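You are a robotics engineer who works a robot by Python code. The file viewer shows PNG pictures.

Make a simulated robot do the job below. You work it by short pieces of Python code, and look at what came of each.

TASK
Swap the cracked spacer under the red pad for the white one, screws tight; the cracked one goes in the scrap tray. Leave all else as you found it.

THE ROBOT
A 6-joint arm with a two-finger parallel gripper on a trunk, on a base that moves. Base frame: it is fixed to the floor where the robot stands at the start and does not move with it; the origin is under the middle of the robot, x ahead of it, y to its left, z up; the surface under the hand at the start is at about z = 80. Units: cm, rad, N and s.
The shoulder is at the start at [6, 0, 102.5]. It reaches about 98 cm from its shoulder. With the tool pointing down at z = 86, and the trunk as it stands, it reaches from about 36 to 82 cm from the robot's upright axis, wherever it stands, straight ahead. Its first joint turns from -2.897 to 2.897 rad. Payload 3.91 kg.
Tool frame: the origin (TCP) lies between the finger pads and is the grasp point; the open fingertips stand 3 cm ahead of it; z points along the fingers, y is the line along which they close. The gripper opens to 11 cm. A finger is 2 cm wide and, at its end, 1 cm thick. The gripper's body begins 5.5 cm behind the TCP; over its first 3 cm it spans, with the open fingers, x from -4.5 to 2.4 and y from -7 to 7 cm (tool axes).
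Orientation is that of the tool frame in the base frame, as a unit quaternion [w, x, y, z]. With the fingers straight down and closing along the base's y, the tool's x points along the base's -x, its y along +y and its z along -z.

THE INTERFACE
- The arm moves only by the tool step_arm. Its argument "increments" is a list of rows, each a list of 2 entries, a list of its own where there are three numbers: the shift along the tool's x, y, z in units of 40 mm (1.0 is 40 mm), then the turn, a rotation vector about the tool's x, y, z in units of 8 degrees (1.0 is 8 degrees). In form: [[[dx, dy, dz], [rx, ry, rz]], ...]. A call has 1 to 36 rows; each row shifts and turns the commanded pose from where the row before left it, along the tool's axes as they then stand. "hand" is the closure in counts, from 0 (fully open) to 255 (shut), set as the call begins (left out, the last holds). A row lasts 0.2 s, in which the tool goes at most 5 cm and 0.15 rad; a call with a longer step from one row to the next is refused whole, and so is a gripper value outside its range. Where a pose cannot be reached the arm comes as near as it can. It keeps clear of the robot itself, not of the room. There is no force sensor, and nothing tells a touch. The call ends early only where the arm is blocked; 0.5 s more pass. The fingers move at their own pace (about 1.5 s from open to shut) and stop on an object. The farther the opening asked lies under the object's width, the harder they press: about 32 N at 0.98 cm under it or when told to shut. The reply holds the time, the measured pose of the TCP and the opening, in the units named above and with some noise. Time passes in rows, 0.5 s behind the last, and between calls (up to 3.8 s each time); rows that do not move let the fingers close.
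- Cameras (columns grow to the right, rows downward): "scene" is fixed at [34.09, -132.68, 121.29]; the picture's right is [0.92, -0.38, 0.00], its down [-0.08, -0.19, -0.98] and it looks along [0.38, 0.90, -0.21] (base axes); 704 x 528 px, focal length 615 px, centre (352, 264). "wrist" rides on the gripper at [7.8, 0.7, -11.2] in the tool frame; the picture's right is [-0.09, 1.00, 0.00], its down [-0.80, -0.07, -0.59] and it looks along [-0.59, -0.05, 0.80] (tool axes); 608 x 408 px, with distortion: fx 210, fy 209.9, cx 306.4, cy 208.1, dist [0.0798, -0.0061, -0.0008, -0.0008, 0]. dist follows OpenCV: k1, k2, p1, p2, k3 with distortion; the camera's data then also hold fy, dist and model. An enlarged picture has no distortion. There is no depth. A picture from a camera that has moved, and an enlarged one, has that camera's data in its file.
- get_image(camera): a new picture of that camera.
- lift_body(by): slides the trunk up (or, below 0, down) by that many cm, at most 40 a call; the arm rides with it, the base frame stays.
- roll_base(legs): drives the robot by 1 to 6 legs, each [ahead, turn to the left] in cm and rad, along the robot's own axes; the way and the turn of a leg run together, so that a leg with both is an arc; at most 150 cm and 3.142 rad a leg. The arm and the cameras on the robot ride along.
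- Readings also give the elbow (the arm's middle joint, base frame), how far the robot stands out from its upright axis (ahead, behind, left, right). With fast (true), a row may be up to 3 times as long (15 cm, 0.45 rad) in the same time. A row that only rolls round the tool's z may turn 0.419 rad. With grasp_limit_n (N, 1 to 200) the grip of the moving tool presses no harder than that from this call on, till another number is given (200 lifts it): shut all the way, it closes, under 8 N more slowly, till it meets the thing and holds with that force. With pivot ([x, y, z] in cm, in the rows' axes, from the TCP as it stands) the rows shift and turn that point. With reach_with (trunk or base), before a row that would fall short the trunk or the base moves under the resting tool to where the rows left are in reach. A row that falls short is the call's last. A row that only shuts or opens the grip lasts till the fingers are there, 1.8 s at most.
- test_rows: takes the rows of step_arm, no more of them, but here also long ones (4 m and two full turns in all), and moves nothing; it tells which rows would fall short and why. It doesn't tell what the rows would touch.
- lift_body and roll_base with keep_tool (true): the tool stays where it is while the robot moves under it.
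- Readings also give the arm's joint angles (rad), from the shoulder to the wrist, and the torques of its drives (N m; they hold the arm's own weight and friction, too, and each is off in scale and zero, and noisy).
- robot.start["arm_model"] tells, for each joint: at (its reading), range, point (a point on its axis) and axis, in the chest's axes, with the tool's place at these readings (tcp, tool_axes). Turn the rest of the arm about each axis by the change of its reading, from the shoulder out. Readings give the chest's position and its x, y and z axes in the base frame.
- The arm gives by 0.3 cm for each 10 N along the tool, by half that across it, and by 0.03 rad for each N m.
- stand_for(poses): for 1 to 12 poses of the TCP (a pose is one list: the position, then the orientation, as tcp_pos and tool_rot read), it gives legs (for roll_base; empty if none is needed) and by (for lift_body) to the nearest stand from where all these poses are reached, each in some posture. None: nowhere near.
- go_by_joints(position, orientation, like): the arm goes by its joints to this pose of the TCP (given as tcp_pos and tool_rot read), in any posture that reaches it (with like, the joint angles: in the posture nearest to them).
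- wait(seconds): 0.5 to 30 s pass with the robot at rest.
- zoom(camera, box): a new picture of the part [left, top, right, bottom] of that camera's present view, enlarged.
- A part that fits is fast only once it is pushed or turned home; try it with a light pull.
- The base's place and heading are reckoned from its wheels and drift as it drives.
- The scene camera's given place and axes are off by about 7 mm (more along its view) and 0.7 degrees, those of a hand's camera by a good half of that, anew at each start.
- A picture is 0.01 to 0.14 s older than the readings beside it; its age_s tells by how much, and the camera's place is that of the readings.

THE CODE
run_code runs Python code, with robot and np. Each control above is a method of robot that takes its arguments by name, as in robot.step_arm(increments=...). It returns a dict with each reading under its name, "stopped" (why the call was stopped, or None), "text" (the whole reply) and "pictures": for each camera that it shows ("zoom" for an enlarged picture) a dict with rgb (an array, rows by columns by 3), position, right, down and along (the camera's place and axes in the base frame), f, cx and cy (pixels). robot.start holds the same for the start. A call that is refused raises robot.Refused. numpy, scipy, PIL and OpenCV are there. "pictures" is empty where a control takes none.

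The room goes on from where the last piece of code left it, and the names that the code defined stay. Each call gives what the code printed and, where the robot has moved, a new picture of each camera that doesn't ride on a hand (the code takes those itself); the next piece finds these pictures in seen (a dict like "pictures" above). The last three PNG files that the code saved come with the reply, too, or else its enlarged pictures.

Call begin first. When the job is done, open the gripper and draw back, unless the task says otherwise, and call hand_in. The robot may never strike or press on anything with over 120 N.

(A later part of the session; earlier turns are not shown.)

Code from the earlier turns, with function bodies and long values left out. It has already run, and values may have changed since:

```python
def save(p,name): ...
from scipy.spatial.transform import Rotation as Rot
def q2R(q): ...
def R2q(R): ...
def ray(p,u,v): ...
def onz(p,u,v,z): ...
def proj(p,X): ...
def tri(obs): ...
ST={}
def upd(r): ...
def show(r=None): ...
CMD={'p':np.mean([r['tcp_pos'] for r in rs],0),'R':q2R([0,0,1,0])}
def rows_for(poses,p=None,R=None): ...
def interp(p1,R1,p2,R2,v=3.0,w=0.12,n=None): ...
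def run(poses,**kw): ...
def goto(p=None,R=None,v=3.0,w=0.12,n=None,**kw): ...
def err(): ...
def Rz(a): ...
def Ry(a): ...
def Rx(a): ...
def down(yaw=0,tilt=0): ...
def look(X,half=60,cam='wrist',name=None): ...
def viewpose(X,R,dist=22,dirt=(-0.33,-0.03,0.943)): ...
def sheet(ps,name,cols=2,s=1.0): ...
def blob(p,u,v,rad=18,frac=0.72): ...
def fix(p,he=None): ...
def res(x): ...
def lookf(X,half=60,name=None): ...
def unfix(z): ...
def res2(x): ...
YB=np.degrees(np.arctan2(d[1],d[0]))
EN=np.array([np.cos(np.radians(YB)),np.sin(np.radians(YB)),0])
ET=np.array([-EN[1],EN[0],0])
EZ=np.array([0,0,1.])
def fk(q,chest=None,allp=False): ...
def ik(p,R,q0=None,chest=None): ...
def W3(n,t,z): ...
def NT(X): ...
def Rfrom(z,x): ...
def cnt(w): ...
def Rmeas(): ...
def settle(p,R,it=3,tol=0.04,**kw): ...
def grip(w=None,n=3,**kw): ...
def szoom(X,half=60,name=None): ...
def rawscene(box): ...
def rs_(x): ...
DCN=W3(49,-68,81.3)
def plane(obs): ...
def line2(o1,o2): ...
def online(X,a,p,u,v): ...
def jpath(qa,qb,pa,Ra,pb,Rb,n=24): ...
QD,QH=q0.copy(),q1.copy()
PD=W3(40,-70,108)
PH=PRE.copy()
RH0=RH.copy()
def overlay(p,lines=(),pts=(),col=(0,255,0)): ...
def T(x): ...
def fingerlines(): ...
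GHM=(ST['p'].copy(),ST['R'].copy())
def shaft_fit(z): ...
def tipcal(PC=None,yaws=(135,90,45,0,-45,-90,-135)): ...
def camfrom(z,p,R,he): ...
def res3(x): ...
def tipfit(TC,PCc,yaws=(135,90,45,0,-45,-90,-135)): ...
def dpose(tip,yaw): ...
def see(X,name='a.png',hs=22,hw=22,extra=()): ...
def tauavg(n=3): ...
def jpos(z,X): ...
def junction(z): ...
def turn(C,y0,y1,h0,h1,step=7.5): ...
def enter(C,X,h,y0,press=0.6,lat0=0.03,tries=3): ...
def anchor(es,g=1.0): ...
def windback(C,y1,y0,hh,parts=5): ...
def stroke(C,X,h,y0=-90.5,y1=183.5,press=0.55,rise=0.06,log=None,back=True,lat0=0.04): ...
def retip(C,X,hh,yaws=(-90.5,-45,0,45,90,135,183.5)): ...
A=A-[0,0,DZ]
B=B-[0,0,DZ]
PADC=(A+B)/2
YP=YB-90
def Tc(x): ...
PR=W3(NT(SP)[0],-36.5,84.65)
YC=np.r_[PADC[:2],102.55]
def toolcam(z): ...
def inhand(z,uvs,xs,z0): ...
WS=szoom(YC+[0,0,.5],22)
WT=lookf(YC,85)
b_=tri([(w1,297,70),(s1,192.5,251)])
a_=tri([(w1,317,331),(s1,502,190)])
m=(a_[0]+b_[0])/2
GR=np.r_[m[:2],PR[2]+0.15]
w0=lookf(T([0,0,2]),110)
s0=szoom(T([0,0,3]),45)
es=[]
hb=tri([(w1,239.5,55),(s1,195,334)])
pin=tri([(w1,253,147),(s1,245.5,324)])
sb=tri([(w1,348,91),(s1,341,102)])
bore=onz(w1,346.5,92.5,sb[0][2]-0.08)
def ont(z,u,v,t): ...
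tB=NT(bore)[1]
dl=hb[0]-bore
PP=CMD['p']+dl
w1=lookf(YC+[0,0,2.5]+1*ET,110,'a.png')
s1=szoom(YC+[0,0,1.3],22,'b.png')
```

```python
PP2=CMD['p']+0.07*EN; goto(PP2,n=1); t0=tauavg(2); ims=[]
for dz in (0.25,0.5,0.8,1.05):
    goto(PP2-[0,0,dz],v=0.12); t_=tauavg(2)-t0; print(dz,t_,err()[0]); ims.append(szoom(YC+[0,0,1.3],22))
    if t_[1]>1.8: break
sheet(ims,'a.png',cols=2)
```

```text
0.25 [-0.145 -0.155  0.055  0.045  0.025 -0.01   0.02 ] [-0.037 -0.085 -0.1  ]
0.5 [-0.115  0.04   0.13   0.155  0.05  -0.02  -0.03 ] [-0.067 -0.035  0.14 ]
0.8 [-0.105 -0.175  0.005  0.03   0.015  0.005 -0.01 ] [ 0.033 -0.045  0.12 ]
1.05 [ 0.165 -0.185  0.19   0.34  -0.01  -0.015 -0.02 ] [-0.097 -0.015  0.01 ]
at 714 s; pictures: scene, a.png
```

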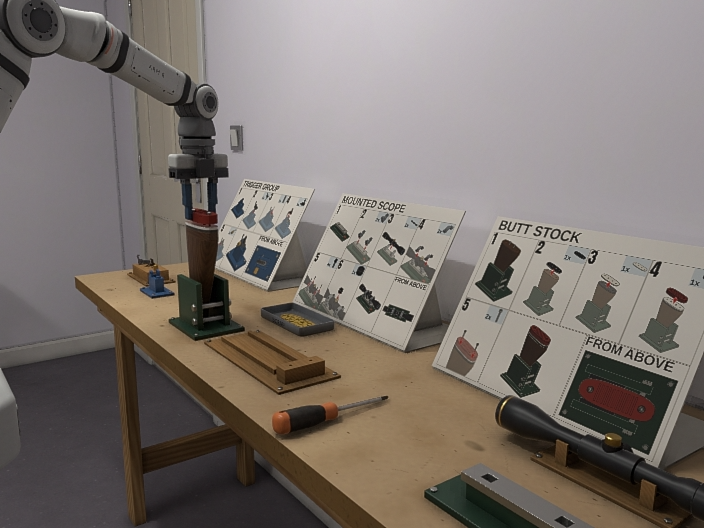

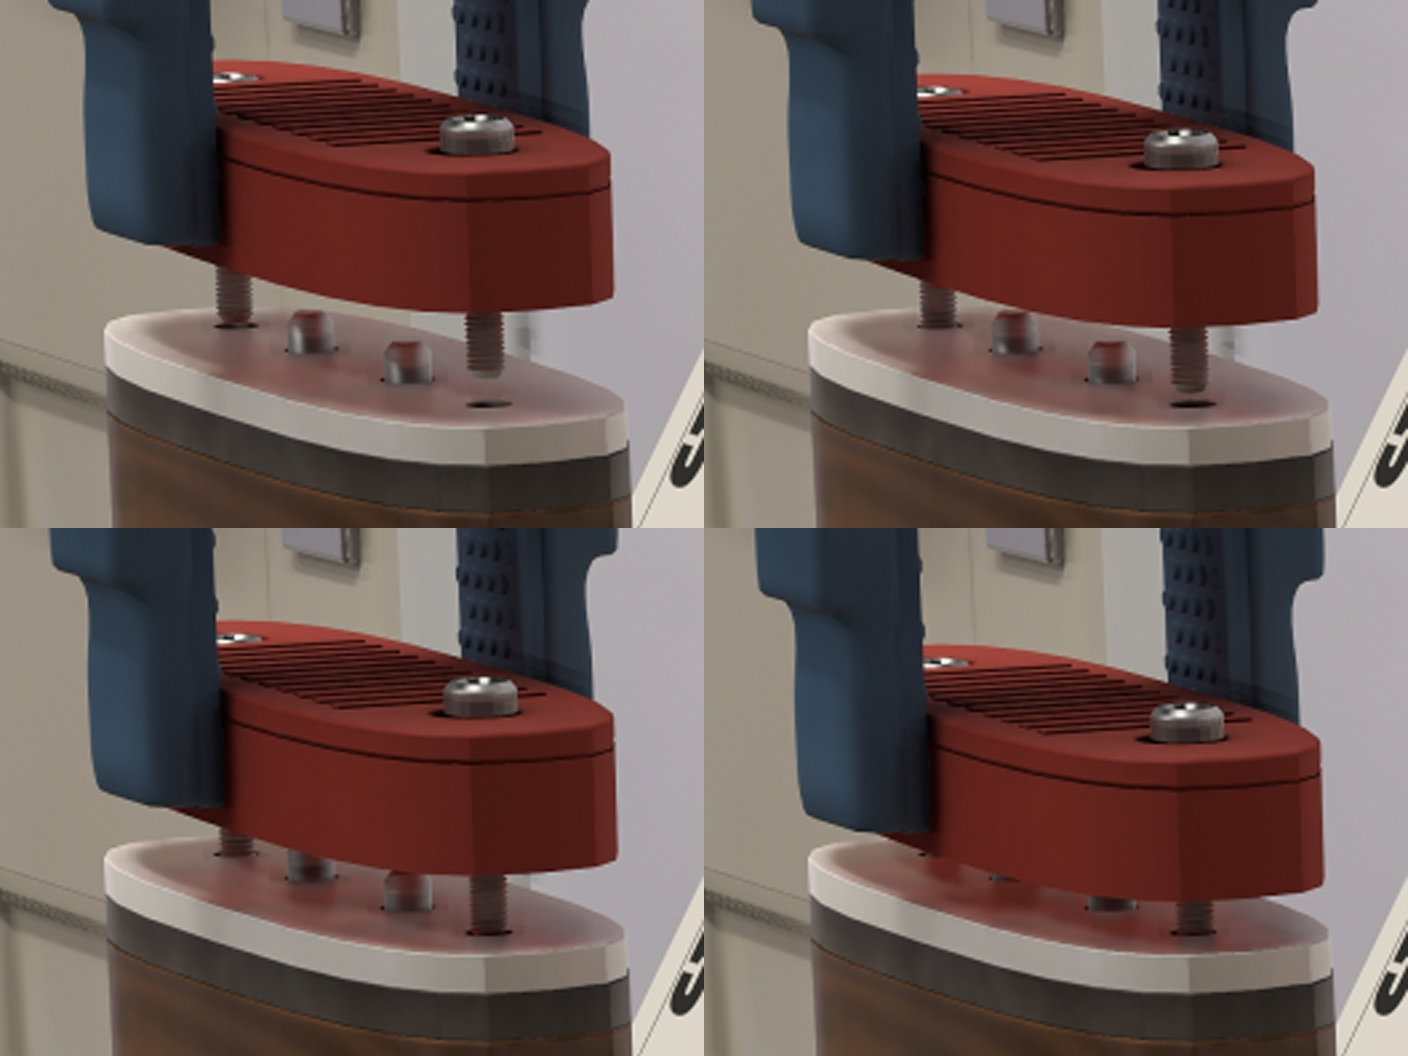

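```python
PP3=PP2+0.04*EN; ims=[]
for dz in (1.25,1.45,1.65,1.8,1.95):
    goto(PP3-[0,0,dz],v=0.1); t_=tauavg(2)-t0; print(dz,t_,err()[0]); ims.append(szoom(YC+[0,0,1.3],22))
    if t_[1]>2.5: break
sheet(ims,'a.png',cols=3,s=0.66); save(ims[-1],'b.png')
```

```text
1.25 [-0.04  -0.265  0.17   0.095  0.03  -0.01  -0.005] [ 0.054 -0.105 -0.01 ]
1.45 [ 0.285  0.38   0.075  0.47  -0.095  0.025 -0.035] [-0.046 -0.155  0.08 ]
1.65 [ 0.445 -0.255 -0.02   0.295 -0.26   0.15   0.045] [-0.116 -0.035 -0.01 ]
1.8 [0.095 1.085 0.33  1.755 0.04  0.55  0.025] [-0.036 -0.115  0.03 ]
1.95 [ 1.01   1.495  0.055  2.155 -0.31   0.52  -0.01 ] [-0.036 -0.115  0.16 ]
at 723 s; pictures: scene, a.png, b.png
```

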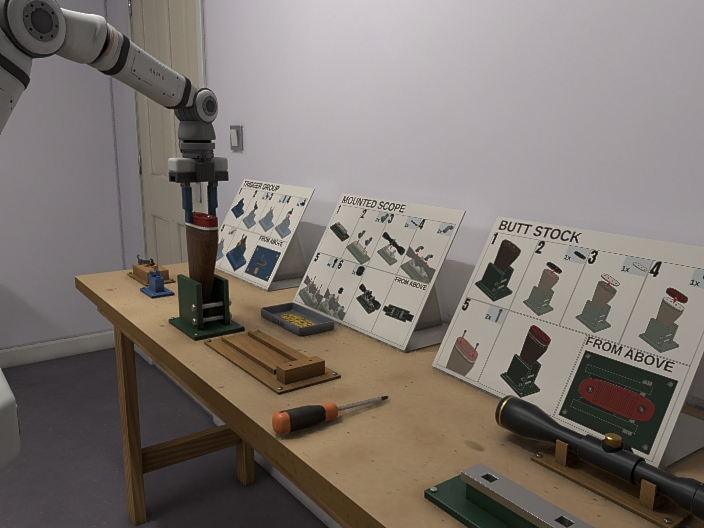

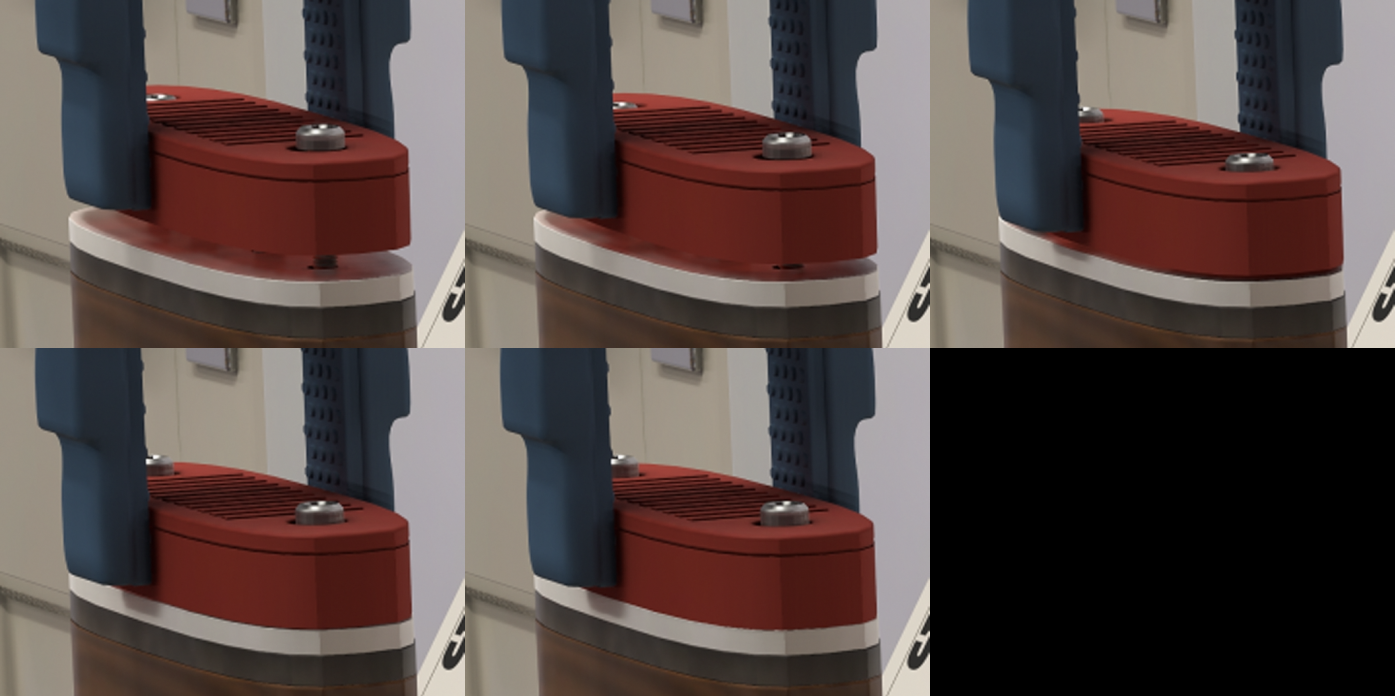

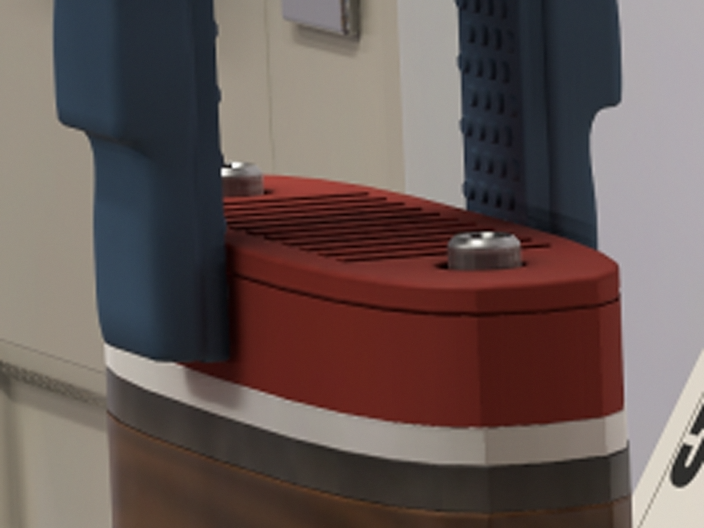

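```python
goto(PP3-[0,0,1.8],n=1); grip(4.5,n=4); grip(6,n=3); goto(CMD['p']+[0,0,5],v=0.7); goto(CMD['p']+[0,0,4],v=2)
s1=szoom(PADC,22,'a.png')
CV=[]
for X in (A,B):
    R=down(YB,20); goto(viewpose(X+[0,0,.42],R,23),R); robot.wait(seconds=.5); CV.append(lookf(X+[0,0,.42],20))
sheet(CV,'b.png')
goto(W3(46,-45,116),down(YB)); 
R=down(YB,15); goto(viewpose(DCN,R,34),R); robot.wait(seconds=0.5)
d1a=lookf(W3(56,-68,80.6),45); d1b=lookf(W3(43,-68,81.3),55); sheet([d1a,d1b],'c.png')
```

```text
at 740 s; pictures: scene, a.png, b.png, c.png
```

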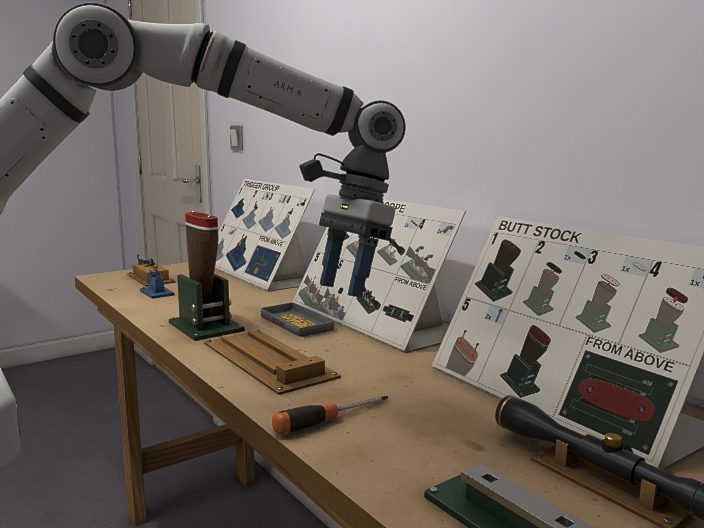

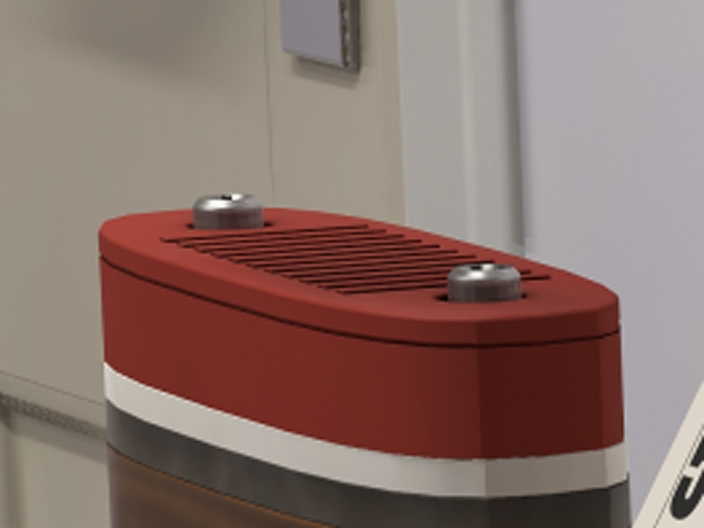

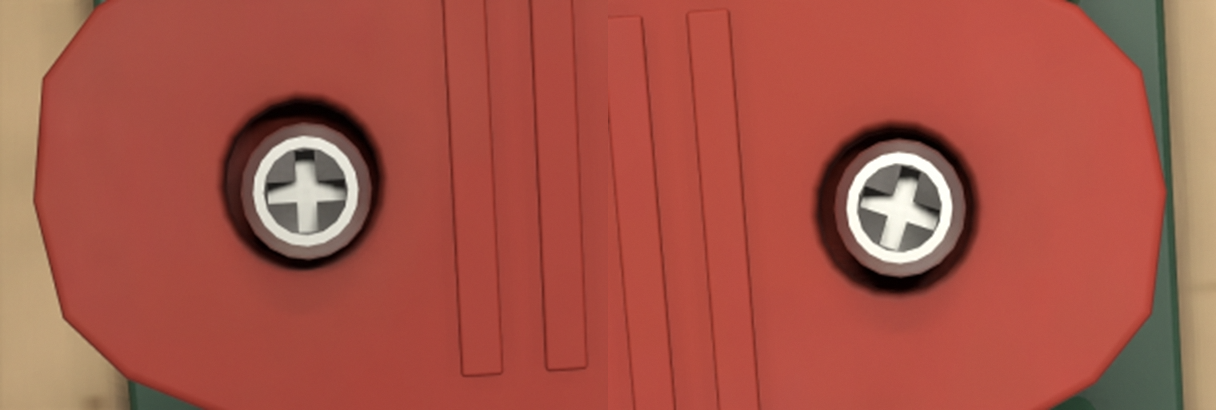

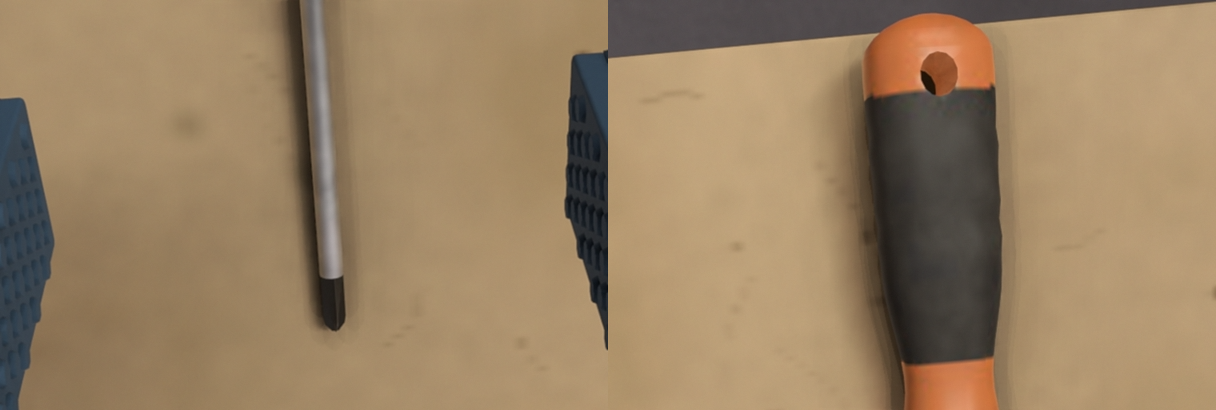

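```python
def cross_angle(z,X,arms):
    out=[]
    for a_,b_ in arms:
        d=onz(z,*b_,X[2])-onz(z,*a_,X[2]); out.append((np.degrees(np.arctan2(d[1],d[0]))-YB+45)%90-45)
    return out
ca=cross_angle(CV[0],A+[0,0,.2],[((267,196),(344,189)),((304,155),(307,230))]); cb=cross_angle(CV[1],B+[0,0,.2],[((256,200),(328,220)),((299,175),(285,247))]); print(ca,cb)
print(NT(onz(CV[0],306,191,A[2]+.42)),NT(onz(CV[1],292,208,B[2]+.42)),NT(A),NT(B))
pts=[onz(d1b,323,95,81.55),onz(d1b,341,360,81.15),onz(d1a,312,0,80.8),onz(d1a,331.5,277,80.4)]; print([NT(p) for p in pts],'butt',NT(onz(d1b,321,13,81.7)))
nn=np.array([NT(p) for p in pts]); pf=np.polyfit(nn[:,0],nn[:,1],1); print(pf,np.polyval(pf,43.1),NT(GHM[0]),NT(GHM[1][:,2]))
GH3=W3(NT(GHM[0])[0],np.polyval(pf,43.1),GHM[0][2]); DAX3=W3(1,pf[0],NT(GHM[1][:,2])[2]); DAX3/=np.linalg.norm(DAX3); RH3=Rfrom(DAX3,EZ)
goto(PD,down(YB)); r=run(jpath(QD,QH,PD,down(YB),PH,RH0,28)); show()
es=[]
for p in (GH3-9*DAX3+[0,0,6],GH3-9*DAX3+[0,0,2],GH3-9*DAX3,GH3-8*DAX3):
    goto(p,RH3,v=2); es.append(np.r_[err()])
print(anchor(es)); goto(GH3-4*DAX3,RH3,v=1); print(err())
z1=lookf(GH3,90); z2=szoom(GH3+4*DAX3,80)
L=fingerlines()+[[T([0,0,-3]),T([0,0,20.6])]]
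save({'rgb':overlay(z1,L)},'a.png'); save({'rgb':overlay(z2,L)},'b.png')
```

```text
[np.float64(0.6597733821110126), np.float64(-1.935514902919067)] [np.float64(-19.14803634300786), np.float64(-15.850350289689906)]
[ 51.171 -20.179 104.708] [ 51.25  -11.891 104.74 ] [ 51.259 -20.171 104.288] [ 51.258 -11.842 104.32 ]
[array([ 40.725, -67.376,  81.55 ]), array([ 46.927, -67.386,  81.15 ]), array([ 50.97 , -67.457,  80.8  ]), array([ 58.054, -67.455,  80.4  ])] butt [ 39.025 -67.287  81.7  ]
[ -0.005 -67.163] -67.38690458289379 [ 43.082 -67.744  81.65 ] [ 0.998  0.005 -0.059]
t 747.4 tcp [48.85, -57.88, 96.0] rot [-0.082, 0.723, 0.088, 0.68] w 5.97 stopped None 
  q [1.124, 0.579, 0.0, 2.482, 2.012, 1.477, 0.072] tau [-0.08, -15.69, -0.5, -2.37, 0.1, 1.12, -0.06]
[-0.164  0.006 -0.082 -0.003  0.002  0.002]
(array([ 0.001,  0.027, -0.114]), array([ 0.007, -0.001,  0.001]))
at 752 s; pictures: scene, a.png, b.png
```

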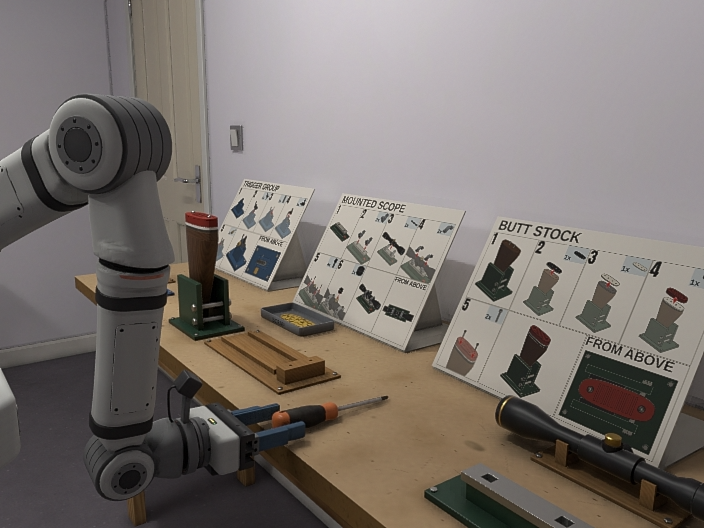

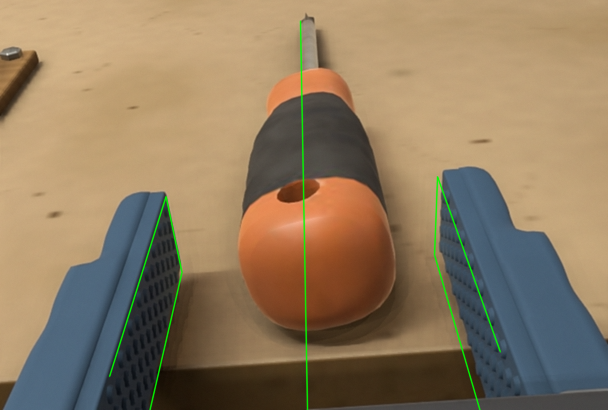

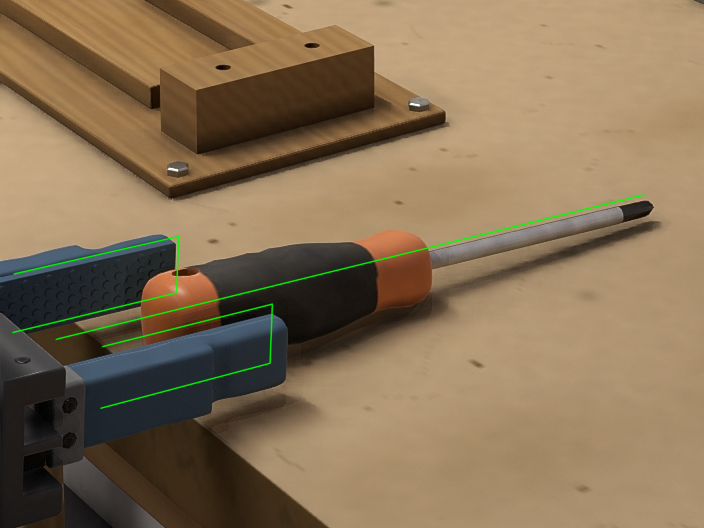

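```python
GH3=GH3-0.25*ET+[0,0,0.03]
goto(GH3-4*DAX3,RH3,n=2); goto(GH3,RH3,v=0.7); print(err())
grip(4.0,n=3,grasp_limit_n=200); grip(None,n=6); show(); GHM2=(ST['p'].copy(),ST['R'].copy())
goto(CMD['p']+[0,0,4],v=1); z1=lookf(T([0,0,6]),70); save({'rgb':overlay(z1,fingerlines()+[[T([0,0,-3]),T([0,0,16.6])]])},'a.png')
goto(PH,RH0,v=2); r=run(jpath(QH,QD,PH,RH0,PD,down(YB),28)); show()
goto(W3(45,-55,126),down(YB)); 
TIPT=np.array([0,0,16.72]); RC=np.eye(3)
es=[]
for p in (W3(48,-40,110),W3(50,-30,109),A+[0,0,4],A+[0,0,2.5]):
    goto(*dpose(p,3.5),v=2); es.append(np.r_[err()])
print(anchor(es)); goto(*dpose(A+[0,0,1.5],3.5),v=.5)
z1,z2=see(A+[0,0,1],'b.png'); print(jpos(z2,A))
```

```text
(array([-0.025,  0.126, -0.04 ]), array([ 0.007, -0.001,  0.001]))
t 757.5 tcp [57.63, -55.62, 81.67] rot [-0.081, 0.722, 0.081, 0.682] w 3.28 stopped None 
  q [0.89, 1.028, 0.0, 2.211, 2.265, 1.578, -0.07] tau [0.57, -21.14, -0.37, -0.73, -0.07, 1.07, -0.03]
t 766.9 tcp [55.16, -58.99, 108.03] rot [0.002, -0.115, 0.993, 0.004] w 3.28 stopped None 
  q [0.663, 0.297, 0.0, 1.679, 0.01, 1.166, -0.658] tau [0.11, -16.73, -0.32, -9.07, 0.1, 0.09, 0.03]
[ 0.142 -0.33   0.196  0.01  -0.001  0.002]
(np.float64(-0.025), np.float64(1.468))
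at 776 s; pictures: scene, a.png, b.png
```

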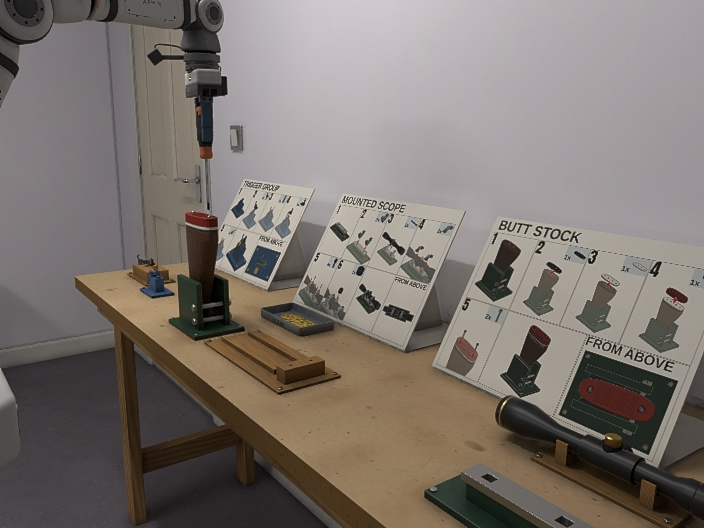

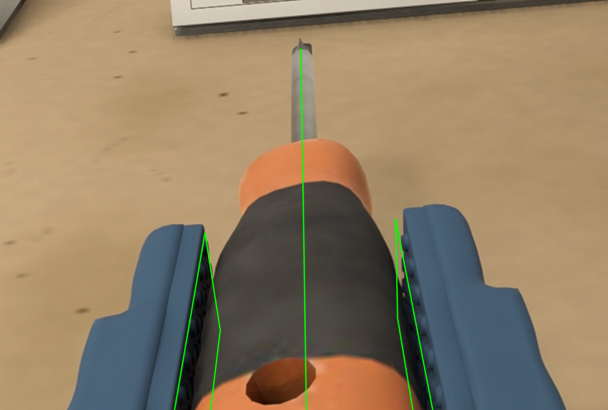

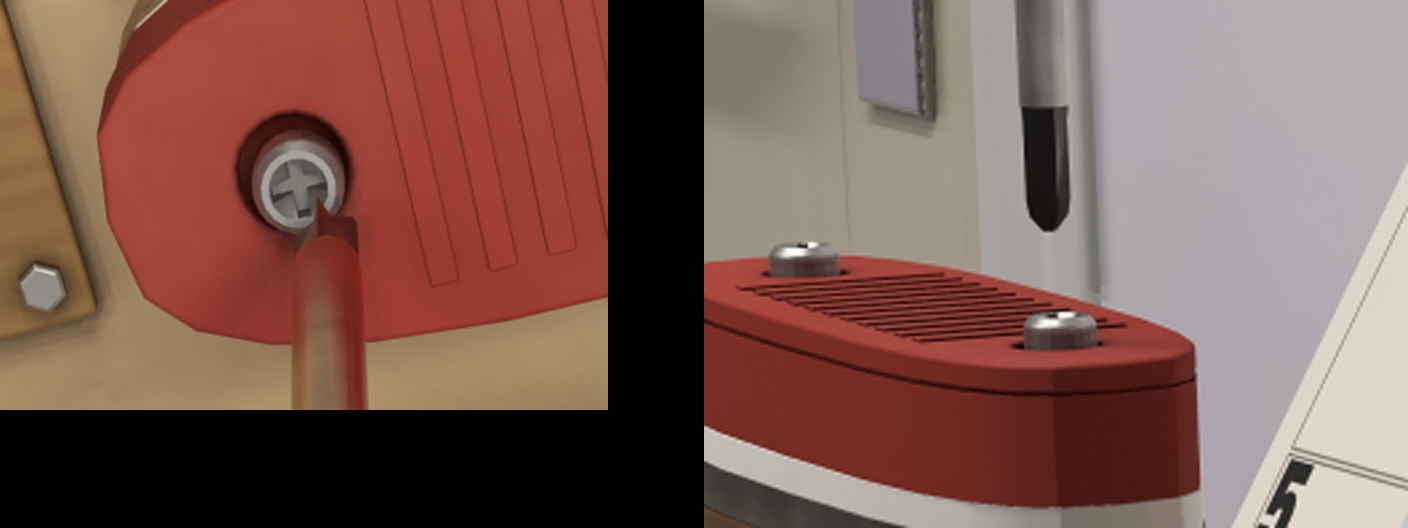

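```python
AC=A.copy()
turn(AC,3.5,-90.5,1.5,1.5,15)
x,dz,es=retip(AC,A,1.5)
TIPT[:2]+=x[:2]; TIPT[2]-=dz; print(TIPT)
AXT=np.r_[TIPT[:2]/16.7*0.7,1]; AXT/=np.linalg.norm(AXT); RC=Rot.align_vectors([[0,0,1]],[AXT])[0].as_matrix()
anchor(es,0.8)
goto(*dpose(AC+[0,0,0.8],183.5),v=.4); z1,z2=see(A+[0,0,.8]); print(jpos(z2,A))
```

```text
d tip [-0.13  -0.036 -0.061] res [ 0.005  0.001  0.018 -0.024 -0.017  0.053 -0.036] dz -0.06228571428571428 err [-0.038  0.051 -0.031 -0.003 -0.002 -0.008]
[-0.13  -0.036 16.782]
(np.float64(-0.131), np.float64(0.784))
at 785 s; pictures: scene, a.png
```

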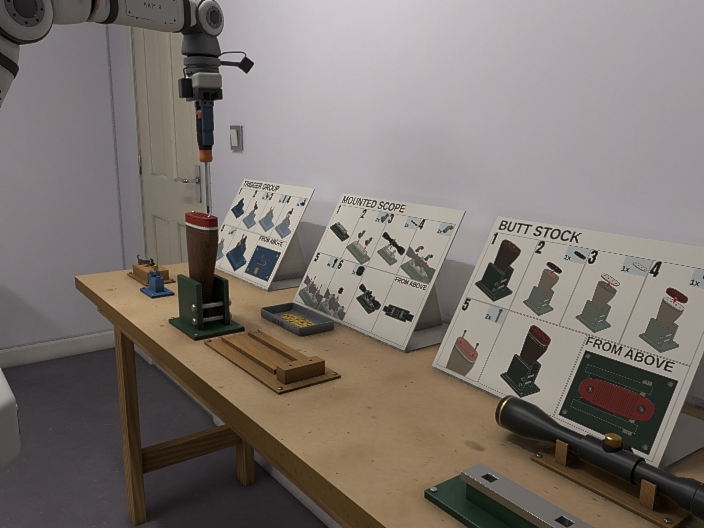

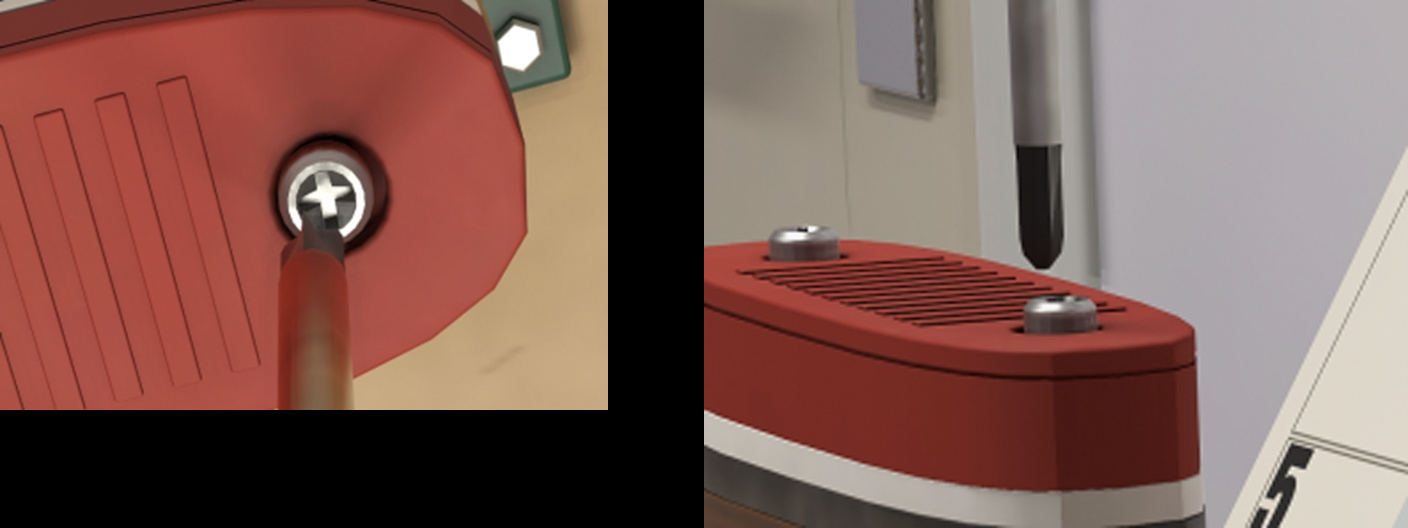

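```python
AC=AC+[0.21,-0.12,0]
goto(*dpose(AC+[0,0,0.67],183.5),n=2); z1,z2=see(A+[0,0,.8],'b.png'); print(jpos(z2,A))
log=[]; h=0.42
a_,b_=stroke(AC,A,h,y0=183.5,y1=-86.5,press=0.58,rise=-0.06,log=log,back=False,lat0=0.08)
print(windback(AC,-86.5,187.5,h+0.7)); w=lookf(A+[0,0,h],22); log.append(w['rgb'][80:340,200:410])
sheet(log,'a.png',cols=6)
```

```text
(np.float64(0.21), np.float64(0.661))
h 0.42 seat 0.078 end 0.015 hover-err 0.05 lat 0.054 0.045 0.203 corr [-0.083  0.014] tau2 -16.17 -16.31 tau7 0.05 None drift 0
[-0.015 -0.013  0.125 -0.003  0.001 -0.   ]
at 802 s; pictures: scene, b.png, a.png
```

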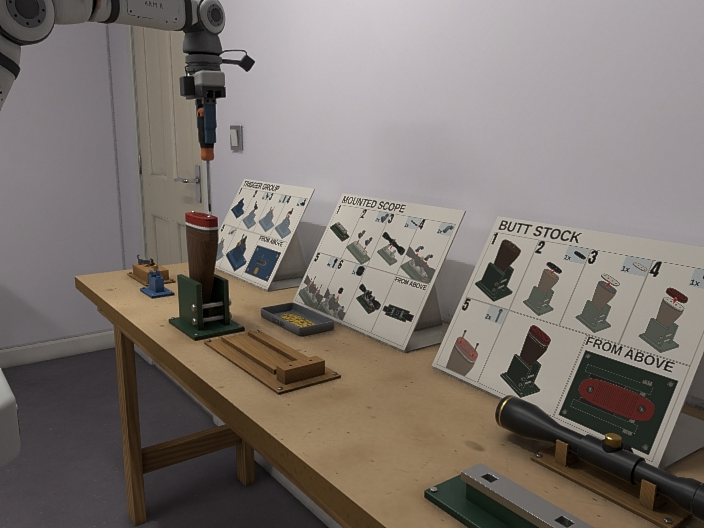

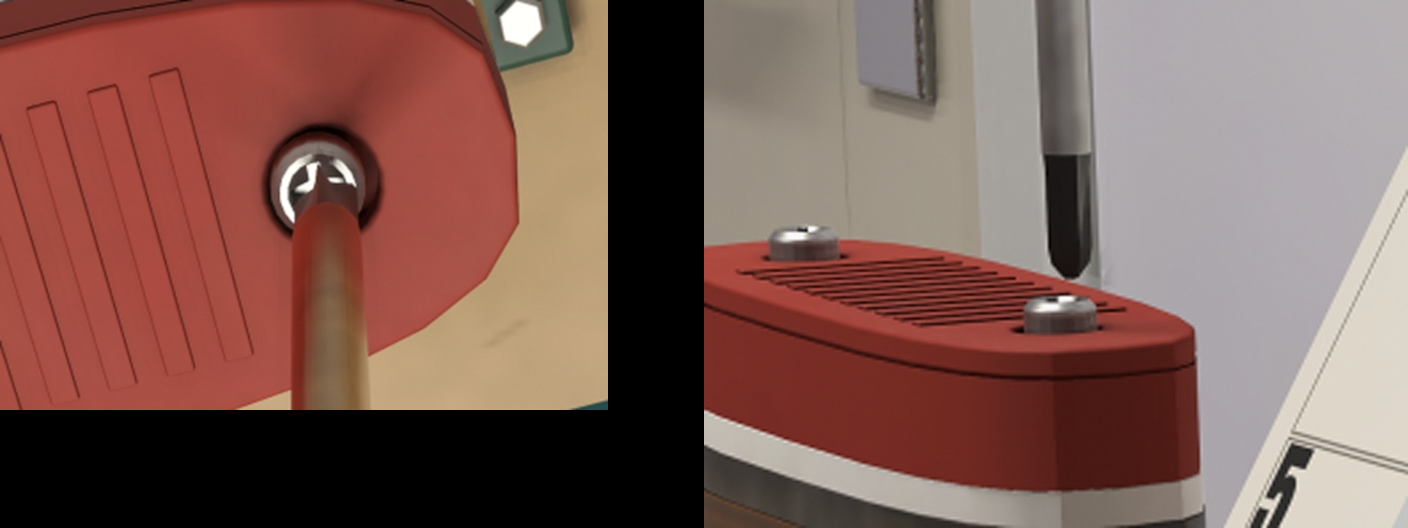

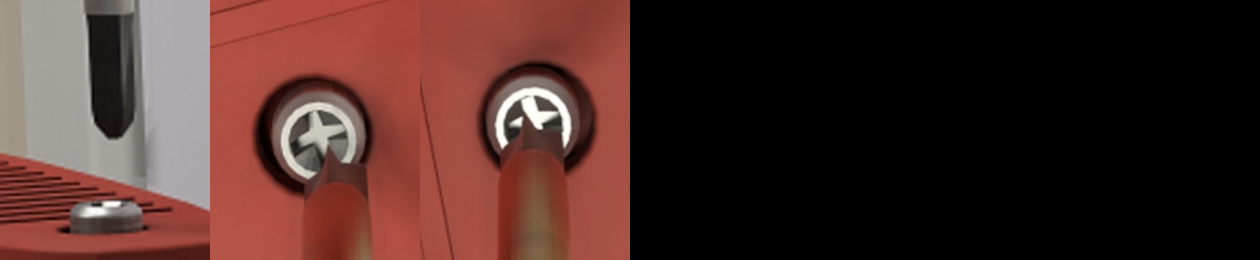

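```python
AC=AC+[-0.1,0.02,0]; h=b_+0.33; log=[]
for k in range(4):
    a_,b_=stroke(AC,A,h,y0=187.5,y1=-86.5,press=0.6,rise=-0.06,log=log,back=False,lat0=0.04); h=b_+0.33
    m=windback(AC,-86.5,187.5 if k<3 else 166,h+0.9); print('   drift',m)
    if a_-b_<0.03: break
hA=h
BC=B+(AC-A)+[-0.08,-0.05,0]
goto(*dpose(AC+[0,0,2],166),v=.6); goto(*dpose(BC+[0,0,2],166),v=1.5); goto(*dpose(BC+[0,0,0.8],166),v=.4)
z1,z2=see(B+[0,0,.8],'b.png'); print(jpos(z2,B))
sheet(log,'a.png',cols=6)
```

```text
h 0.34 seat 0.015 end -0.037 hover-err -0.04 lat 0.014 0.055 0.096 corr [0. 0.] tau2 -14.63 -16.28 tau7 -0.12 None drift 0
   drift [ 0.021  0.023 -0.066 -0.001  0.002 -0.001]
h 0.29 seat -0.036 end -0.1 hover-err 0.06 lat 0.042 0.045 0.018 corr [0. 0.] tau2 -15.58 -15.67 tau7 0.02 None drift 0
   drift [-0.015  0.037  0.123  0.001 -0.001 -0.001]
h 0.23 seat -0.099 end -0.164 hover-err 0.07 lat 0.002 0.055 0.015 corr [ 0.117 -0.019] tau2 -16.38 -15.57 tau7 0.02 None drift 0
   drift [-0.091  0.093  0.123 -0.002 -0.     0.001]
h 0.17 seat -0.163 end -0.228 hover-err 0.07 lat 0.005 0.046 -0.037 corr [ 0.001 -0.   ] tau2 -15.63 -15.79 tau7 -0.05 None drift 0
   drift [-0.024 -0.018  0.043  0.     0.003 -0.001]
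(np.float64(-0.072), np.float64(0.876))
at 870 s; pictures: scene, b.png, a.png
```

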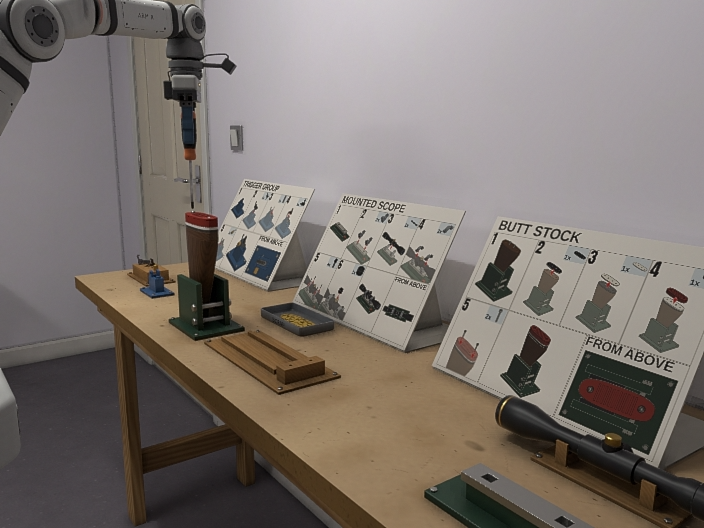

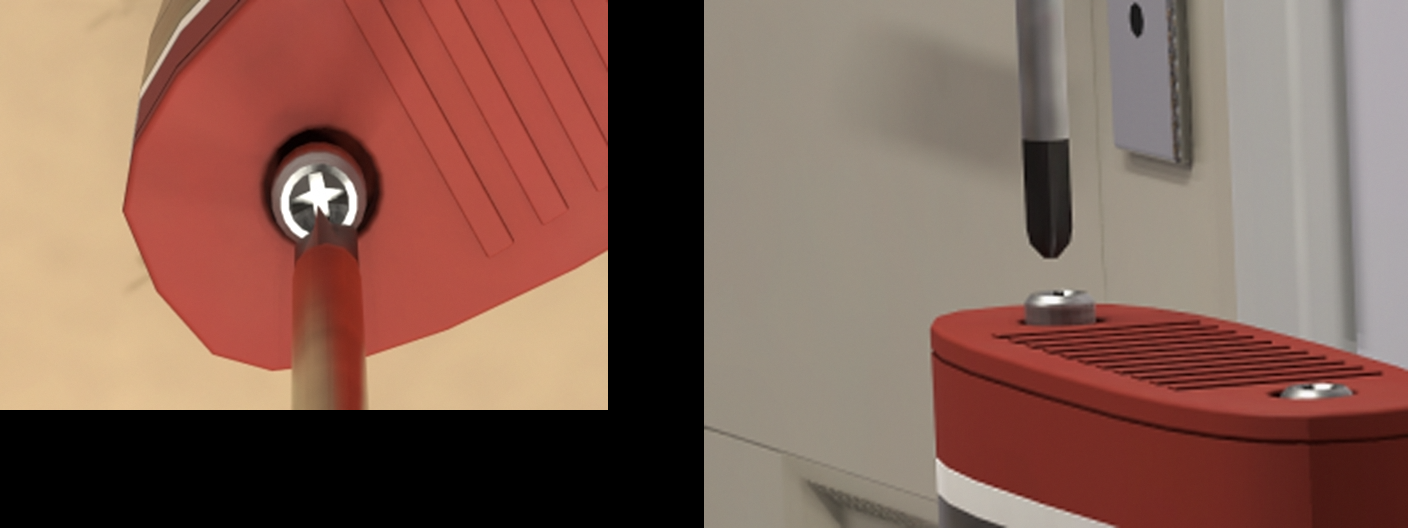

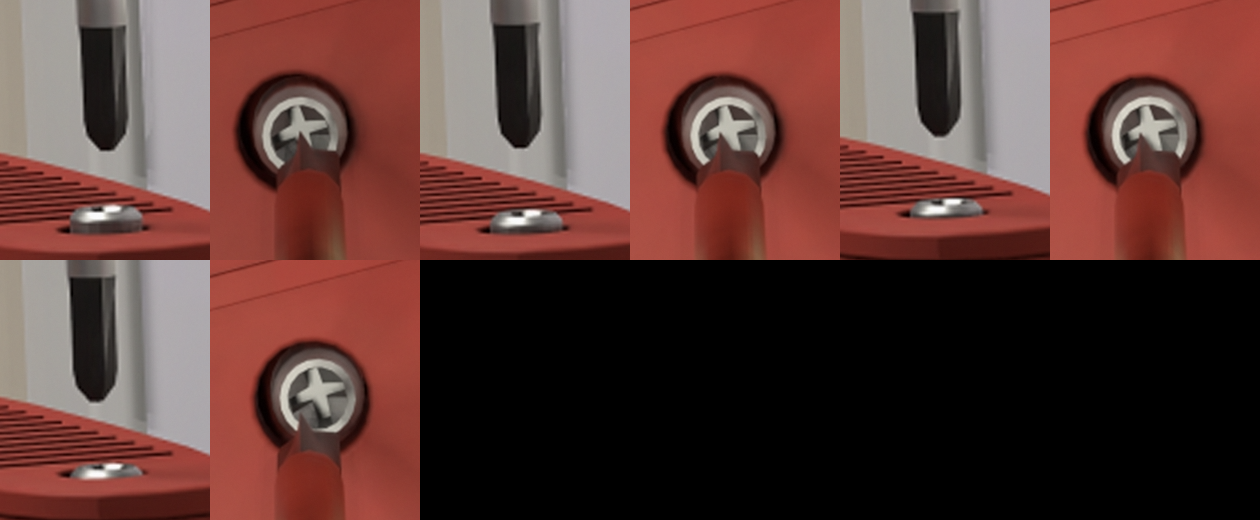

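```python
BC=BC+[0.11,0.04,0]; h=0.42; log=[]
for k in range(5):
    a_,b_=stroke(BC,B,h,y0=166 if k==0 else 170,y1=-104,press=0.6,rise=-0.06,log=log,back=False,lat0=0.01); h=b_+0.32
    m=windback(BC,-104,170,h+0.8); print('   drift',m)
    if a_-b_<0.03: break
hB=h
sheet(log,'a.png',cols=6)
```

```text
h 0.42 seat 0.083 end 0.029 hover-err 0.25 lat 0.017 0.014 0.134 corr [0. 0.] tau2 -18.19 -18.15 tau7 0.01 None drift 0
   drift [-0.014 -0.086  0.075 -0.001 -0.     0.001]
h 0.35 seat 0.029 end -0.024 hover-err 0.24 lat 0.008 0.012 0.098 corr [0. 0.] tau2 -18.61 -18.33 tau7 0.01 None drift 0
   drift [-0.016  0.058  0.134  0.001 -0.     0.001]
h 0.3 seat -0.025 end -0.091 hover-err 0.16 lat 0.018 0.008 0.033 corr [-0.017  0.003] tau2 -17.9 -18.75 tau7 -0.1 None drift 0
   drift [-0.028  0.082  0.043 -0.     0.001 -0.   ]
h 0.23 seat -0.091 end -0.145 hover-err 0.12 lat -0.011 0.005 -0.037 corr [0. 0.] tau2 -17.9 -17.99 tau7 -0.07 None drift 0
   drift [-0.07   0.076  0.073 -0.001  0.002 -0.   ]
h 0.18 seat -0.146 end -0.212 hover-err 0.13 lat 0.025 0.002 0.122 corr [0. 0.] tau2 -19.17 -18.5 tau7 0.03 None drift 0
   drift [ 0.038 -0.046  0.176 -0.002  0.    -0.   ]
at 949 s; pictures: scene, a.png
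```

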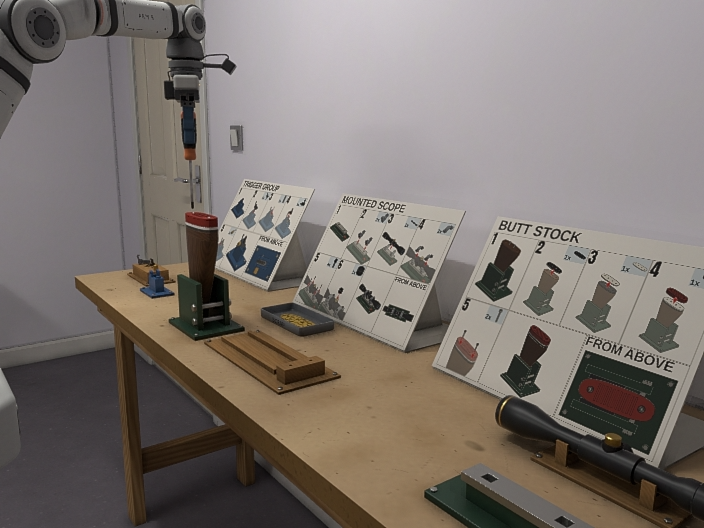

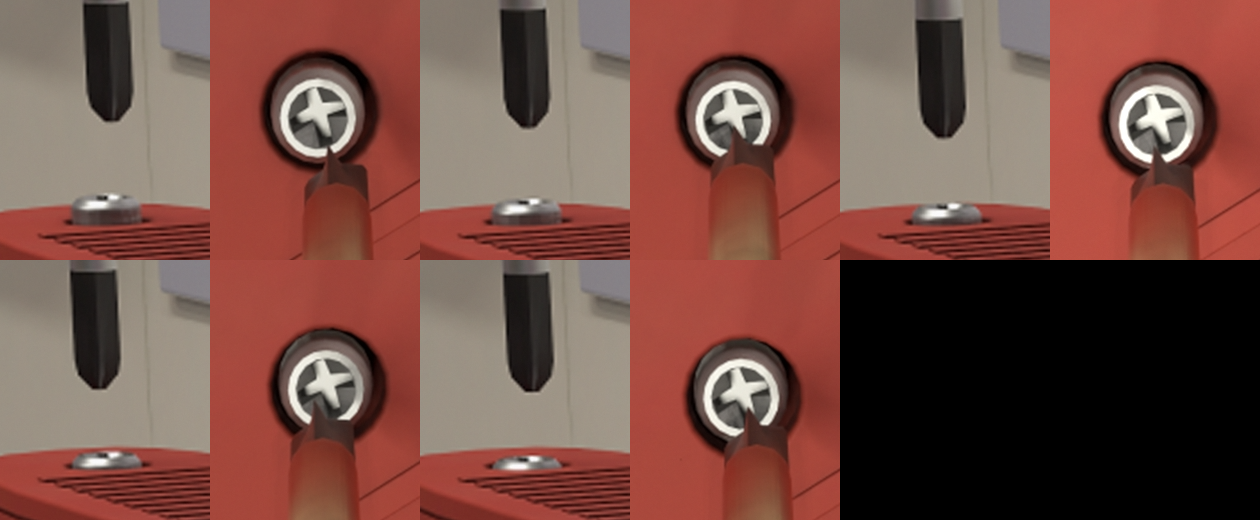

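```python
def creep(C,X,h,y0,y1,press=0.7,step=5,lim=0.13):
    y=y0; L=[]
    while y>y1+1e-6:
        y=max(y1,y-step); r=run([dpose(C+[0,0,h-press],y)]); t7=r['joint torques'][6]; L.append(round(t7,2))
        if r['stopped']: break
        if abs(t7+0.03)>lim:
            t7=tauavg(3)[6]; L.append(('avg',round(t7,2)))
            if abs(t7+0.03)>lim*0.8: break
    j=jpos(szoom(X+[0,0,.5],22),X); print('y',y,'seat',j,'tau2',ST['r']['joint torques'][1],'yaw err',err()[1][2],'w',ST['r']['width'],L)
    return y,j
h=hB
C1,j0=enter(BC,B,h,170,0.7,0.01); print(j0)
y,j=creep(C1,B,h-0.03,170,-104,step=6)
z1,z2=see(B+[0,0,.3])
```

```text
(np.float64(-0.017), np.float64(-0.212))
y -104 seat (np.float64(-0.001), np.float64(-0.279)) tau2 -17.35 yaw err 0.0061566331315651545 w 3.26 [-0.09, -0.07, 0.03, 0.0, -0.05, -0.07, 0.01, -0.04, -0.02, 0.03, 0.04, -0.07, -0.02, 0.02, -0.1, -0.05, -0.06, 0.02, 0.03, 0.01, -0.07, -0.01, 0.01, 0.01, -0.01, -0.02, 0.0, -0.05, -0.06, 0.0, -0.04, 0.05, -0.05, -0.06, -0.05, 0.01, -0.04, 0.0, 0.01, -0.1, -0.02, -0.05, -0.02, -0.03, -0.06, -0.03]
at 978 s; pictures: scene, a.png
```

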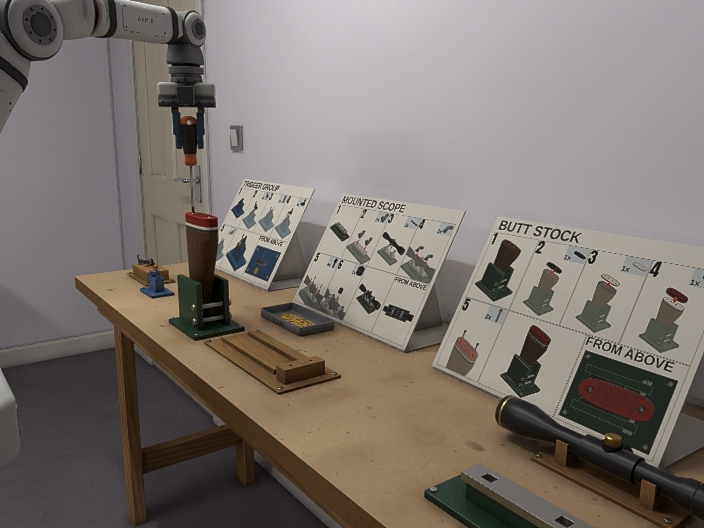

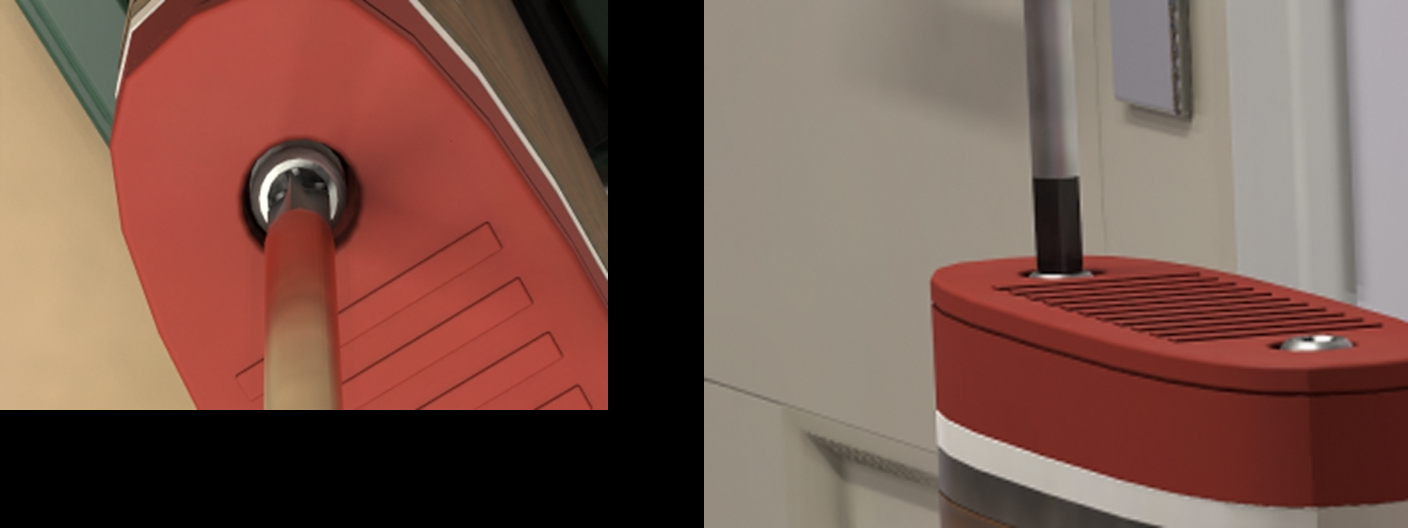

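```python
h=0.04
goto(*dpose(BC+[0,0,h+0.8],-104),v=.4); print(windback(BC,-104,170,h+0.8))
C1,j0=enter(BC,B,h,170,0.75,0.01); print(j0)
y,j=creep(C1,B,0,170,-104,press=0.75,step=4)
z1,z2=see(B+[0,0,.3])
```

```text
[-0.044 -0.11   0.046  0.001  0.     0.   ]
(np.float64(0.018), np.float64(-0.28))
y -104 seat (np.float64(0.01), np.float64(-0.32)) tau2 -16.37 yaw err 0.00336619291346407 w 3.26 [-0.01, -0.05, -0.05, 0.01, -0.03, 0.03, -0.06, 0.04, -0.04, -0.03, -0.02, 0.02, -0.07, 0.02, -0.02, 0.0, -0.04, -0.04, 0.0, -0.06, -0.03, 0.0, -0.02, -0.01, 0.02, -0.04, -0.03, -0.01, 0.05, 0.0, 0.02, 0.01, 0.02, -0.04, 0.09, 0.03, 0.01, 0.04, 0.04, 0.11, ('avg', np.float64(0.0)), 0.1, 0.01, -0.02, 0.01, 0.06, 0.12, ('avg', np.float64(0.02)), 0.03, 0.03, 0.05, 0.05, 0.04, 0.05, 0.03, 0.05, 0.11, ('avg', np.float64(0.04)), 0.08, 0.06, 0.11, ('avg', np.float64(0.03)), 0.07, 0.11, ('avg', np.float64(0.03)), 0.09, 0.14, ('avg', np.float64(0.04)), 0.12, ('avg', np.float64(0.05)), 0.07, 0.15, ('avg', np.float64(0.05)), 0.15, ('avg', np.float64(0.04)), 0.12, ('avg', np.float64(0.05)), 0.18, ('avg', np.float64(0.06)), 0.17, ('avg', np.float64(0.02))]
at 1046 s; pictures: scene, a.png
```

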